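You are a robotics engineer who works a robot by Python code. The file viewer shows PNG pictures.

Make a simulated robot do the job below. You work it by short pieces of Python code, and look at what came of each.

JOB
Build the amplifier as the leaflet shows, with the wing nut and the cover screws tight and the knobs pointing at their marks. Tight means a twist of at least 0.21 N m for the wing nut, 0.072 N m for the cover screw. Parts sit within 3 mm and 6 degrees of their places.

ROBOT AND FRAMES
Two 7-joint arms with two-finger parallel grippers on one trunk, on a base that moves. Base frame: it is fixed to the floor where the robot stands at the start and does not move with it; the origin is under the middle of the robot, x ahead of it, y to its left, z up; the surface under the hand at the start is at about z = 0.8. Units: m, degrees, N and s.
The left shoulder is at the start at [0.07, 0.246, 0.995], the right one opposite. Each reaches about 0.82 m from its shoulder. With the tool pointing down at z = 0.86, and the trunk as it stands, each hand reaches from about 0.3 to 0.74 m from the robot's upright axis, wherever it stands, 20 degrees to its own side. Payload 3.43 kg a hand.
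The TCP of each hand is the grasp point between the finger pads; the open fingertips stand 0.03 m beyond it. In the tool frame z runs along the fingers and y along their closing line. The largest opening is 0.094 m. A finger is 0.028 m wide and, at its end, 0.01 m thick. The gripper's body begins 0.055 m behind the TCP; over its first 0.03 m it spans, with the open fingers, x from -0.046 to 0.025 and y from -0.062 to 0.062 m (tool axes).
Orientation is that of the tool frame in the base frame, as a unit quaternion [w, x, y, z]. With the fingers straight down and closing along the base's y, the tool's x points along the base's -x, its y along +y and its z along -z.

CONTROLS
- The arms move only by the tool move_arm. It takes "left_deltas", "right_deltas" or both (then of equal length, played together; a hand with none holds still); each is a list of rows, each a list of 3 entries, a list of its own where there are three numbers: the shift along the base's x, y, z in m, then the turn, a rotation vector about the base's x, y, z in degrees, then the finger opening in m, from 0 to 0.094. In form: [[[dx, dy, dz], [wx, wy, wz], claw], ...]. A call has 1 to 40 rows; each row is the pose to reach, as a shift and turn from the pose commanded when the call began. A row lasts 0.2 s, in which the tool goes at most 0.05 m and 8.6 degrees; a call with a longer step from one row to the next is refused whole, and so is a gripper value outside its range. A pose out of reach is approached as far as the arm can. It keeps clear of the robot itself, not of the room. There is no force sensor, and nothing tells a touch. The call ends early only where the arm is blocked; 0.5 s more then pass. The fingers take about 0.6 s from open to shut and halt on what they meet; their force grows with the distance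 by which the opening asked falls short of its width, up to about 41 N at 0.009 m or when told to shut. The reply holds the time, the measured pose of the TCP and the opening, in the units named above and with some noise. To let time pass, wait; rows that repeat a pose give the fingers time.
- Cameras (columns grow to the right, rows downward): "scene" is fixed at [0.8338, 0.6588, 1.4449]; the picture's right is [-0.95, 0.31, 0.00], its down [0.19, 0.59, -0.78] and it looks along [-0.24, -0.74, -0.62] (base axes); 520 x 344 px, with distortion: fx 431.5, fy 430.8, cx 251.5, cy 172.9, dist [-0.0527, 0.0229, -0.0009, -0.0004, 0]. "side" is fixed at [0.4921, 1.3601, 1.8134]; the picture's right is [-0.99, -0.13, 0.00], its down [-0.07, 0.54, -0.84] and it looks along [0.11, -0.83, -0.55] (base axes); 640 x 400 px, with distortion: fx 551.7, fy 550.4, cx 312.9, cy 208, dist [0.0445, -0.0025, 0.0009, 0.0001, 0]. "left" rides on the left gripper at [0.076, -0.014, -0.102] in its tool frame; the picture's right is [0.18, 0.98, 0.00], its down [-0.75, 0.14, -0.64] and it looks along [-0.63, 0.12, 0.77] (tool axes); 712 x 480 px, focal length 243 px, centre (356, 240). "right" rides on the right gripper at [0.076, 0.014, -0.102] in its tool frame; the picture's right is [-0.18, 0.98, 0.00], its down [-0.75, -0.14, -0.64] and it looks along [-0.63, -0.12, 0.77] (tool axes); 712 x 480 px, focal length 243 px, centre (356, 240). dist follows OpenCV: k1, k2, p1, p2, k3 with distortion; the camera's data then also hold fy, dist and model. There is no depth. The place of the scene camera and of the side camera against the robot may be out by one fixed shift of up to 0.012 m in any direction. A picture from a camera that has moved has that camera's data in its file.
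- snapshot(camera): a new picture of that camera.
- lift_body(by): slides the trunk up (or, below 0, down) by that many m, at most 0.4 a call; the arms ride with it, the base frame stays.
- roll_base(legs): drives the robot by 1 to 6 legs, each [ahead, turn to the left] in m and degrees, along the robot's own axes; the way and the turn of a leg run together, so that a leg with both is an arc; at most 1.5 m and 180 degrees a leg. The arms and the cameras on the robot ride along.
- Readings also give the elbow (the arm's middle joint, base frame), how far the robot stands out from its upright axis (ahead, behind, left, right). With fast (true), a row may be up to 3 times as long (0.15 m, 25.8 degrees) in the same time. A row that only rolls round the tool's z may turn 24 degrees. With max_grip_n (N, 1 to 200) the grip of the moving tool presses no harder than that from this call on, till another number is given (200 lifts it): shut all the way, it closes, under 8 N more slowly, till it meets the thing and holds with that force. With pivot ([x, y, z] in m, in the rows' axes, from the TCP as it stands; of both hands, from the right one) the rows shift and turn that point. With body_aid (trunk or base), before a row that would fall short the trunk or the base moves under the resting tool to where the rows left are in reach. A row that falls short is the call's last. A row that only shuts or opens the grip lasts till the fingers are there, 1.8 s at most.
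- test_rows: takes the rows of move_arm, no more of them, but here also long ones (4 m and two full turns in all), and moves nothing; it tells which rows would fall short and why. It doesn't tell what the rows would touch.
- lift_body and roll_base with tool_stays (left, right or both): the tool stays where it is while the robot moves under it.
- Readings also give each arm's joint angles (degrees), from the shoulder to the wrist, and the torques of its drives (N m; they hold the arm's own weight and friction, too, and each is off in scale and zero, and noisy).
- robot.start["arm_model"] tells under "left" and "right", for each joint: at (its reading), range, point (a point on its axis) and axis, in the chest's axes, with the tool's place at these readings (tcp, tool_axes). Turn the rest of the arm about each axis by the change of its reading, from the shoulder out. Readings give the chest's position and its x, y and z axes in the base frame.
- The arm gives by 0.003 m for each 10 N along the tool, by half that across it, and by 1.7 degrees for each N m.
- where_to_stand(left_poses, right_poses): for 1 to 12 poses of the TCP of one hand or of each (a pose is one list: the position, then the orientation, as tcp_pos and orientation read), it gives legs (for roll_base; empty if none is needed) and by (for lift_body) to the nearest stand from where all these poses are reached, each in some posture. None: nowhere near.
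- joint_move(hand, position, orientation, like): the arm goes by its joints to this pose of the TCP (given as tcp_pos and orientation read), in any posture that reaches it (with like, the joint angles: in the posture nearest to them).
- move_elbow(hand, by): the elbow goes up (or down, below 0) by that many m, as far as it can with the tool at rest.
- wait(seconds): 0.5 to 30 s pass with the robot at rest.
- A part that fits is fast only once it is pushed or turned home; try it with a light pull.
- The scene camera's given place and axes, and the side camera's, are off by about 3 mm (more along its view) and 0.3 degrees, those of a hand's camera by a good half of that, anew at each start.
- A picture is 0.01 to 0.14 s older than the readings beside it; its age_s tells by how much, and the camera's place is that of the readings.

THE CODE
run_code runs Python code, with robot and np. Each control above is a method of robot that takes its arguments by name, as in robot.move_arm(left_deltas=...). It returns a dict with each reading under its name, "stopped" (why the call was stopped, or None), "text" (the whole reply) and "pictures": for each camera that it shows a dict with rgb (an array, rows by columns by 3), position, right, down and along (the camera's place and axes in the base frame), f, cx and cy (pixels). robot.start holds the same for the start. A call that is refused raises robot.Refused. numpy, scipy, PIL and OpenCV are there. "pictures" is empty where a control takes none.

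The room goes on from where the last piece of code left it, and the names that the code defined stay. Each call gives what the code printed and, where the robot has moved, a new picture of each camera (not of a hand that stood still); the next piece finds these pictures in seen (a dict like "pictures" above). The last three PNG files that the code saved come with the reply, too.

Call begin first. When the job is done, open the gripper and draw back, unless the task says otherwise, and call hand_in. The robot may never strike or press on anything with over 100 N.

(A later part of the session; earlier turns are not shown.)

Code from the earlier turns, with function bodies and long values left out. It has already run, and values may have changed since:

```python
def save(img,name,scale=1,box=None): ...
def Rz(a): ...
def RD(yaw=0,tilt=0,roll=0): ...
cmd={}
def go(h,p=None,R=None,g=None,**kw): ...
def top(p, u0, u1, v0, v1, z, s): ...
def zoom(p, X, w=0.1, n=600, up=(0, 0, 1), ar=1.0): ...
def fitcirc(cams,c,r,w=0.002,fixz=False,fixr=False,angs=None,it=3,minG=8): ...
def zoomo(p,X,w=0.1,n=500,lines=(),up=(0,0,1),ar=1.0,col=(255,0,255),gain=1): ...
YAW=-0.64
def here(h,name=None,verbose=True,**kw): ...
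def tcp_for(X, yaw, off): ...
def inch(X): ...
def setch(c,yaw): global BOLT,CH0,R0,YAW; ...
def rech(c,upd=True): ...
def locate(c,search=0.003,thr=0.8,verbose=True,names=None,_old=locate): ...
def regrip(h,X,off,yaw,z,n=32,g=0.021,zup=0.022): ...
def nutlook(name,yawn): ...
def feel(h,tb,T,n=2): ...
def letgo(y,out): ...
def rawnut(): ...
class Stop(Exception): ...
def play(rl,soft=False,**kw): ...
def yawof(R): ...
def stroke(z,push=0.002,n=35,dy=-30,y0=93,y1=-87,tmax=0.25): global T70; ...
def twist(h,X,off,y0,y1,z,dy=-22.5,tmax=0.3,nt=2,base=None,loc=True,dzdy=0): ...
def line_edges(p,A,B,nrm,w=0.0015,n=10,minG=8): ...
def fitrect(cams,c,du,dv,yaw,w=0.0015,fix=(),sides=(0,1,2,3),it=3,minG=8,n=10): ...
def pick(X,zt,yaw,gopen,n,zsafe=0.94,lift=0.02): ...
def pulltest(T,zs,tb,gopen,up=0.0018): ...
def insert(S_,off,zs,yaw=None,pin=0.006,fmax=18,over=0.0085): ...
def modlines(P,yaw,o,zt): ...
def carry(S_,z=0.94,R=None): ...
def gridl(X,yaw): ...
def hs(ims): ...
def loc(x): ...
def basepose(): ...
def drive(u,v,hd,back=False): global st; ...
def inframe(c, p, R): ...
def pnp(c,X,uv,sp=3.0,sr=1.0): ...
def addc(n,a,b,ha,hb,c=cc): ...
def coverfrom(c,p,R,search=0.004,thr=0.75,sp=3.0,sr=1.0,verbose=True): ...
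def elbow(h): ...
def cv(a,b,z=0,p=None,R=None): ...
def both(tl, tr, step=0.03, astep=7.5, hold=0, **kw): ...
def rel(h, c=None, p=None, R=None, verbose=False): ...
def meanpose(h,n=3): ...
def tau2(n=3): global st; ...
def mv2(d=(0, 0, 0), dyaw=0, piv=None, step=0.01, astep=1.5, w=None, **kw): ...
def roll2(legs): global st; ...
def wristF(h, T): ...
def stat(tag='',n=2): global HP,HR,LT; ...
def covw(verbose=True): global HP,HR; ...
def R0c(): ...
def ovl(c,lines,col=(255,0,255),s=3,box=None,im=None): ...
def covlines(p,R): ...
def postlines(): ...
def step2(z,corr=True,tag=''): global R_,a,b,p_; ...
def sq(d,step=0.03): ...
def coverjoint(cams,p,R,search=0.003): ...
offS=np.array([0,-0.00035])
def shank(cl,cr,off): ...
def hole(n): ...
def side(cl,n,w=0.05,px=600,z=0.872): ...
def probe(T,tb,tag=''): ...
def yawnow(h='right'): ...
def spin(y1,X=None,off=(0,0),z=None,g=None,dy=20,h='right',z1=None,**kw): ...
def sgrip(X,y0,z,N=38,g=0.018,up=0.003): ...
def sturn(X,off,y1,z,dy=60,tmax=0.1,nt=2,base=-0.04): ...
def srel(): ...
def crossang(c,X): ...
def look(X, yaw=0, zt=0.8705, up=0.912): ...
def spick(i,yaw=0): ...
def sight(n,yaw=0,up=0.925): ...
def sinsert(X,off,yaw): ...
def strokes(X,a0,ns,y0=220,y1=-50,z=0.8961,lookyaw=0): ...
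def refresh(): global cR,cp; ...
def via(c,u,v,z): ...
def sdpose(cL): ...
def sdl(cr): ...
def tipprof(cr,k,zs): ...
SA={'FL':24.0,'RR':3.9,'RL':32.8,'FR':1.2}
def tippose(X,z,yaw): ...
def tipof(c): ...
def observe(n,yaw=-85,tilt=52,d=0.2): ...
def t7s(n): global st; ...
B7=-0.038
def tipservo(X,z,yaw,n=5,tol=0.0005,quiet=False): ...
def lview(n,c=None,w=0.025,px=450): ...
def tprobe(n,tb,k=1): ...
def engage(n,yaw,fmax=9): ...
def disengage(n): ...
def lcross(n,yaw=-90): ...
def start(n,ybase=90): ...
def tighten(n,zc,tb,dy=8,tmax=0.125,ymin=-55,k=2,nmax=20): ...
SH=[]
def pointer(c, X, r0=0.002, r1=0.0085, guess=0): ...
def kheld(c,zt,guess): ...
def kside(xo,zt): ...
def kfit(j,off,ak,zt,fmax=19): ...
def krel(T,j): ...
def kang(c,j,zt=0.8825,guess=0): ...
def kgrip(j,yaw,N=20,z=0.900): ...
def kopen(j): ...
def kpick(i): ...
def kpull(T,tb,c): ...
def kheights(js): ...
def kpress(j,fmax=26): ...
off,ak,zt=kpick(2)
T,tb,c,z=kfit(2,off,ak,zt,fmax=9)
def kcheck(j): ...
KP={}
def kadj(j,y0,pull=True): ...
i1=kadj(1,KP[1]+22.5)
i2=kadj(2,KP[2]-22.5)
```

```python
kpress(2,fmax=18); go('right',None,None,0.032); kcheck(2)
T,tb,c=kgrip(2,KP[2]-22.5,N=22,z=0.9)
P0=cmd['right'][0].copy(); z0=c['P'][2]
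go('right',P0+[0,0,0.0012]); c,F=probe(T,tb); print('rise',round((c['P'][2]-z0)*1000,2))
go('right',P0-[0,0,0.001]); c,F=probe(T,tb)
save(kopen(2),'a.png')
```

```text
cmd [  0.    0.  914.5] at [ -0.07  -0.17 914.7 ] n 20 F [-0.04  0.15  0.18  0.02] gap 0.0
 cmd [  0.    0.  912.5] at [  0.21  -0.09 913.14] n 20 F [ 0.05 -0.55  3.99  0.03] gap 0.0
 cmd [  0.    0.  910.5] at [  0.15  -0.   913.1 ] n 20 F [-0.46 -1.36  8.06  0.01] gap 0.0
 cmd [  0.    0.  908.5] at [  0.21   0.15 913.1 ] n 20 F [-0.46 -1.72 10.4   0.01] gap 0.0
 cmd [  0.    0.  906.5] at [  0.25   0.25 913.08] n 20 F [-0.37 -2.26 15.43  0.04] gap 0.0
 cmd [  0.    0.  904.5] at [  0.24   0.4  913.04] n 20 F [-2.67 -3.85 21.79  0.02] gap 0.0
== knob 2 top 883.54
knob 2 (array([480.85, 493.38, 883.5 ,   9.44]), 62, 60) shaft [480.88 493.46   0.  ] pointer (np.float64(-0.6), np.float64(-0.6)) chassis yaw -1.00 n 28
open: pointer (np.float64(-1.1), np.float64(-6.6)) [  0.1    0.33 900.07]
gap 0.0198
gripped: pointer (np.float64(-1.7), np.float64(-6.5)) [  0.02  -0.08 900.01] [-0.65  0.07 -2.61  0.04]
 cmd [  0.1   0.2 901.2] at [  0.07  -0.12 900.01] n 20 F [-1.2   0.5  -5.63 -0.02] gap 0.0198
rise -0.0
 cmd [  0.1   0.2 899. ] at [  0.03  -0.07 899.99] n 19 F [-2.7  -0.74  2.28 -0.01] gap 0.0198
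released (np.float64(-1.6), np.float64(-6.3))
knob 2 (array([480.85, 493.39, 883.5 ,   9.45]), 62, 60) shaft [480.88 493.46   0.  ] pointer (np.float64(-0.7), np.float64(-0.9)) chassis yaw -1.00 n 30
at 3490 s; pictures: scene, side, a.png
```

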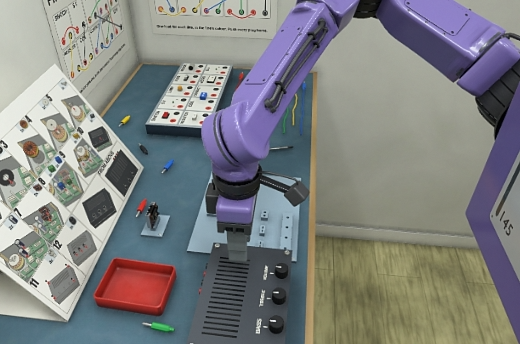

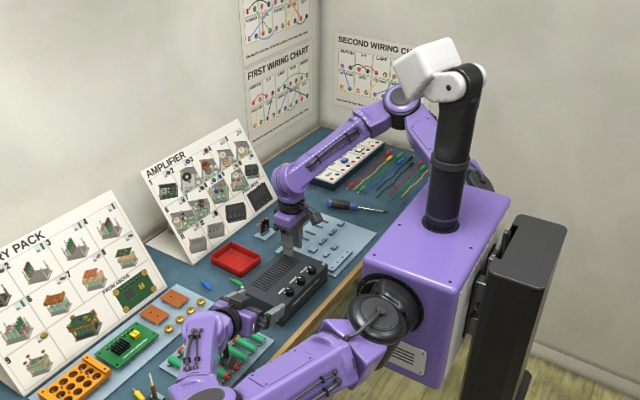

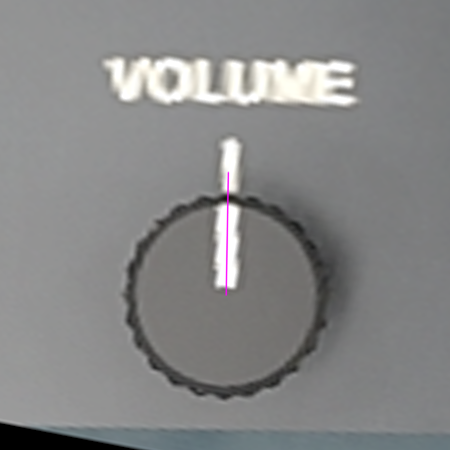

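```python
ims=[kcheck(j) for j in range(3)]
i2=[]
for n,y in (('FR',0),('FL',0),('RL',180),('RR',180)):
    c,Xh,a=look(hole(n),yaw=y,zt=0.8698,up=0.926); print(n,'before',round(SA[n],1),'now',round(a,1)); i2.append(zoom(c,Xh,0.016,337,up=(1,0,0)))
go('right',[cmd['right'][0][0],cmd['right'][0][1],0.96]); spin(0,dy=8)
refresh()
A_=hs(ims); B_=hs(i2); save(np.vstack([A_,np.pad(B_,((0,0),(0,A_.shape[1]-B_.shape[1]),(0,0)))]),'a.png')
```

```text
knob 0 (array([482.52, 593.37, 883.5 ,   9.44]), 62, 60) shaft [482.65 593.39   0.  ] pointer (np.float64(-0.9), np.float64(-0.8)) chassis yaw -1.00 n 34
knob 1 (array([481.73, 543.35, 883.5 ,   9.43]), 62, 60) shaft [481.73 543.39   0.  ] pointer (np.float64(-1.3), np.float64(-0.9)) chassis yaw -1.00 n 33
knob 2 (array([480.87, 493.36, 883.5 ,   9.45]), 62, 60) shaft [480.88 493.46   0.  ] pointer (np.float64(-0.5), np.float64(-0.6)) chassis yaw -1.00 n 27
head (array([474.02, 447.55, 869.8 ,   3.86]), 62, 60) n 26 cross 68.1 (31)
FR before 67.7 now 68.1
head (array([477.26, 639.46, 869.8 ,   3.86]), 62, 60) n 35 cross 86.6 (28)
FL before 85.9 now 86.6
head (array([599.34, 637.23, 869.8 ,   3.88]), 62, 60) n 27 cross 14.7 (33)
RL before 14.8 now 14.7
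head (array([596.07, 445.52, 869.8 ,   3.84]), 62, 60) n 26 cross 44.1 (35)
RR before 44.0 now 44.1
obs [(23, 4), (22, 15), (12, 13)] rms 0.62 sd [0.07 0.09 0.13 0.07 0.09 0.03]
moved [-0.04 -0.02  0.  ] 0.05 z 865.32 rpy [-0.08  0.05 -1.01]
at 3527 s; pictures: scene, right, side, a.png
```

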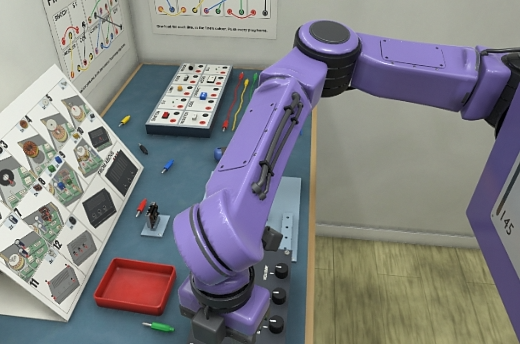

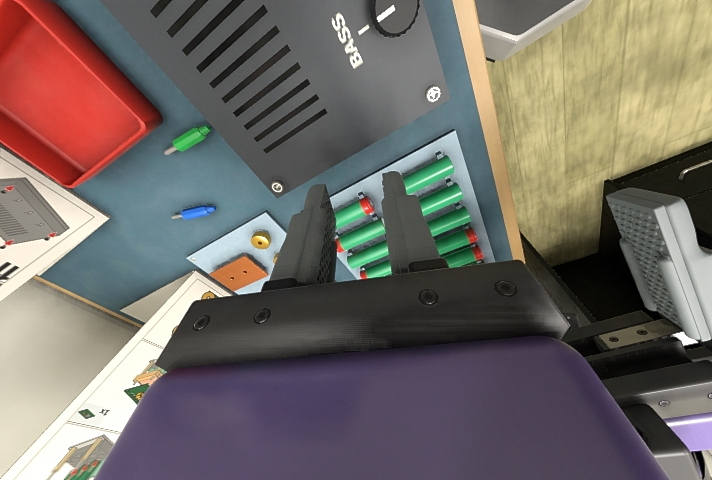

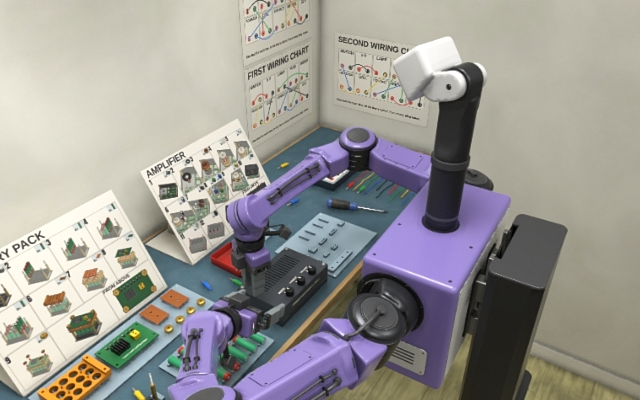

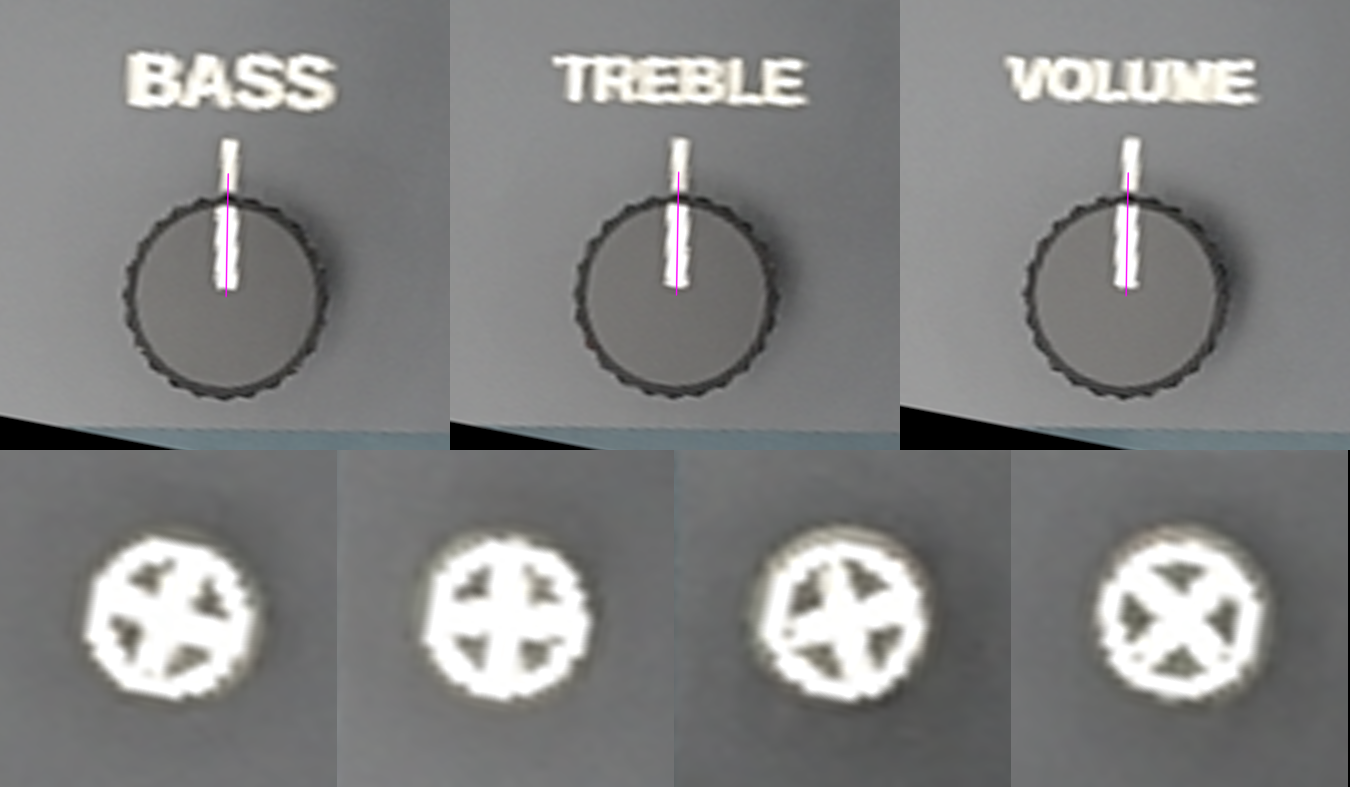

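```python
go('right',[0.54,0.60,1.0],RD(20),0.094); go('right',[0.56,0.50,1.03],RD(0)); cfin=here('right',verbose=False)
go('left',cmd['left'][0]+[0,0.06,0.08],RD(-70,50),0.094); go('left',[0.45,0.92,1.06],RD(-10,0))
go('right',[0.45,0.36,1.06],RD(0))
roll2([[-0.2,0]])
st=robot.wait(seconds=3)
ims=[]
for k in ('scene','side'):
    a=robot.start['pictures'][k]['rgb']; b=robot.snapshot(camera=k)['pictures'][k]['rgb']; ims.append(np.hstack([a,b]))
w=max(i.shape[1] for i in ims); save(np.vstack([np.pad(i,((0,0),(0,w-i.shape[1]),(0,0))) for i in ims]),'a.png',scale=1.4)
save(top(cfin,0.45,0.63,0.42,0.67,0.866,3600),'b.png'); print(st['left_finger_gap'],st['right_finger_gap'])
```

```text
None []
base [-0.115  0.597  1.2  ]
0.0937 0.0938
at 3542 s; pictures: scene, right, left, side, a.png, b.png
```

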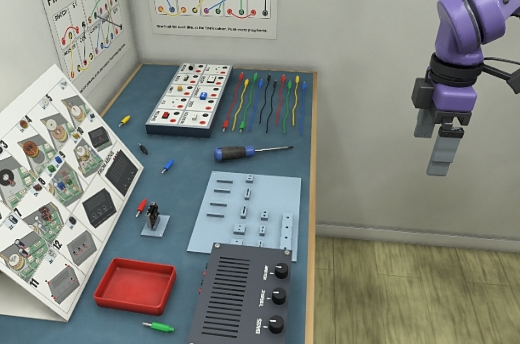

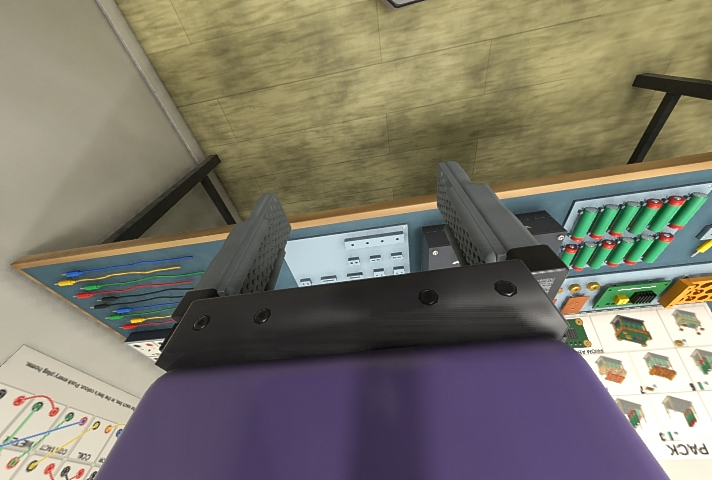

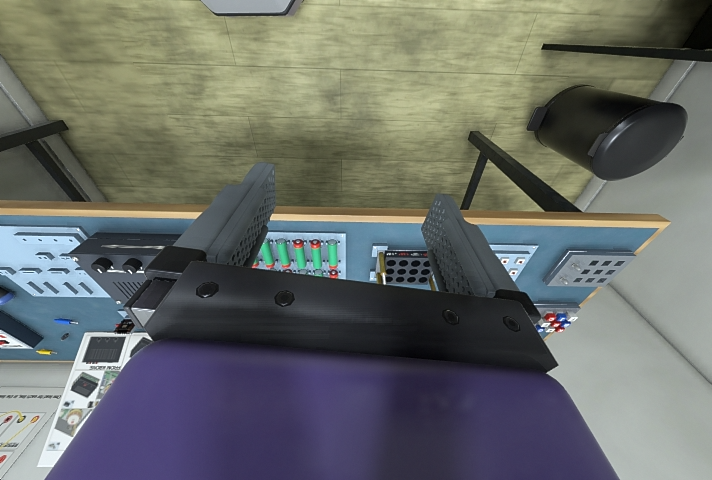

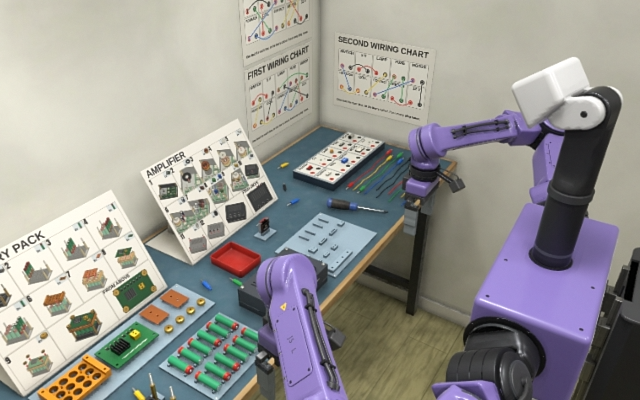

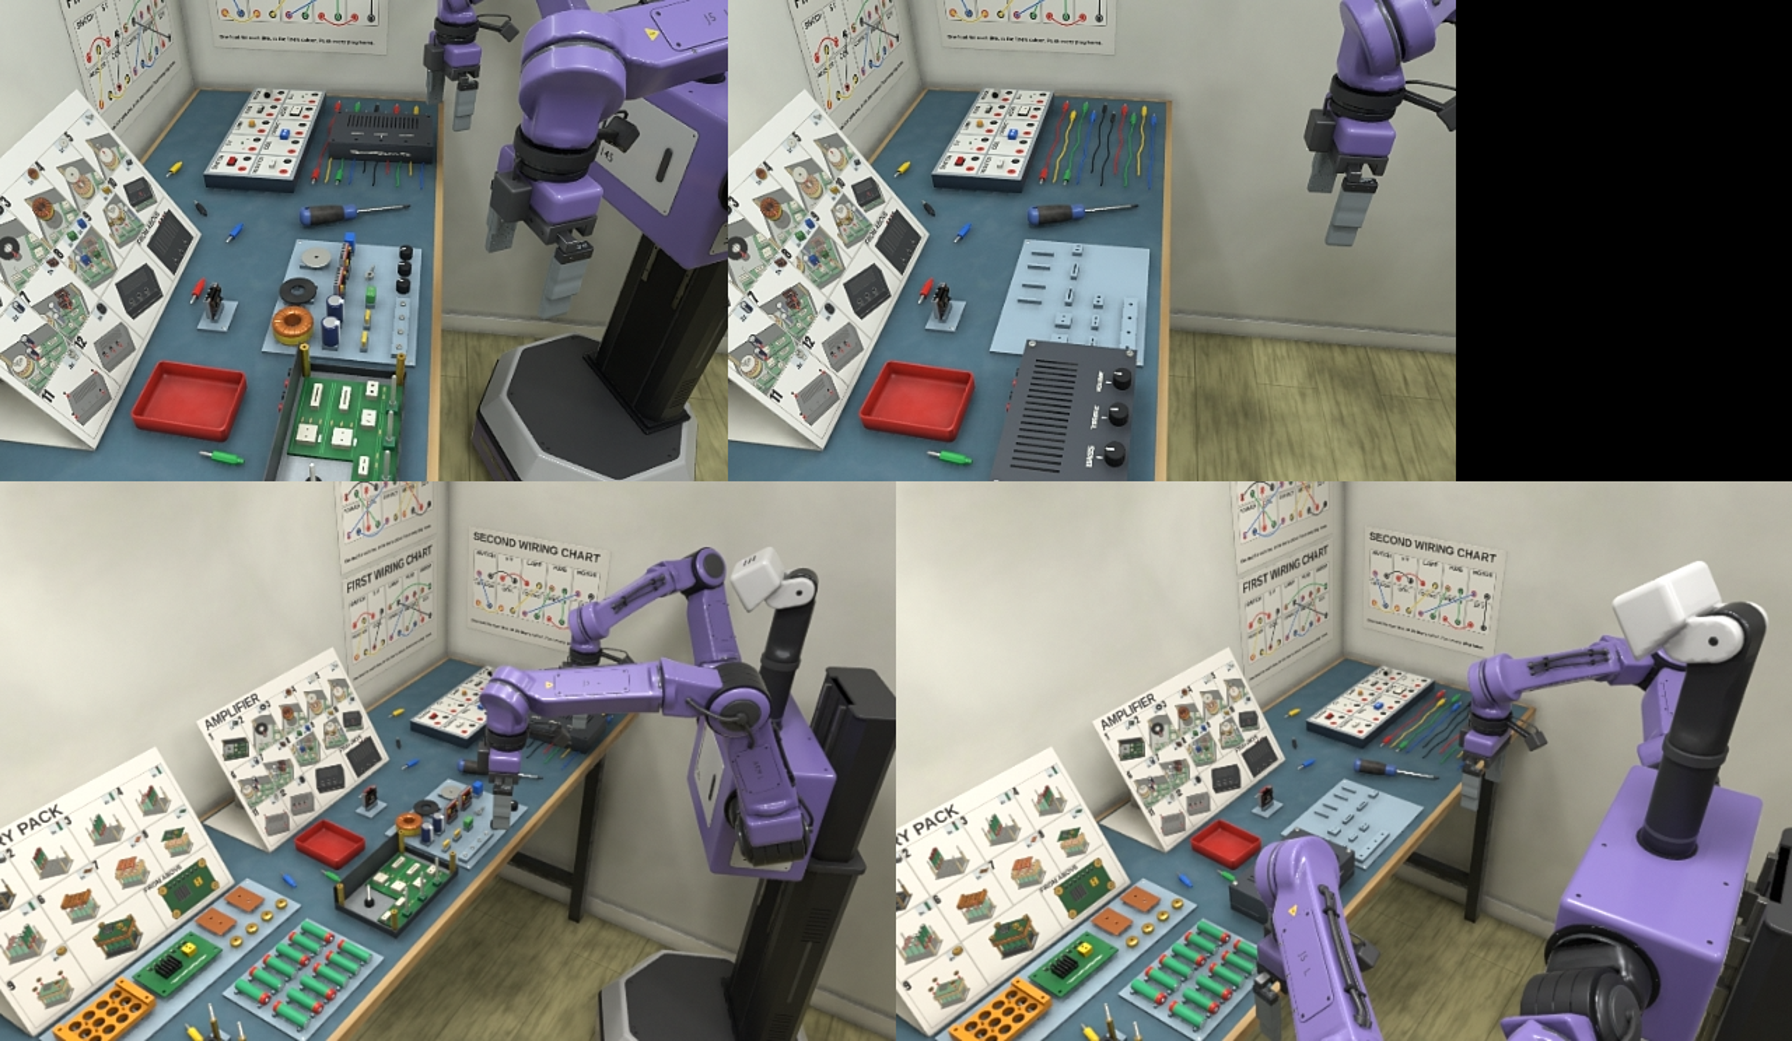

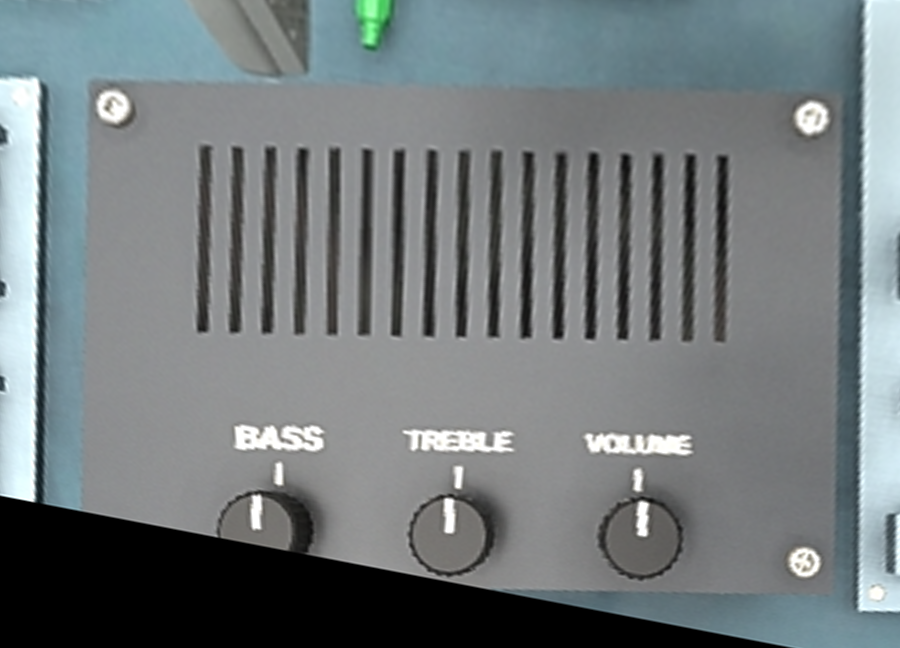

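Request:
hand_in()

```text
Handed in.
```

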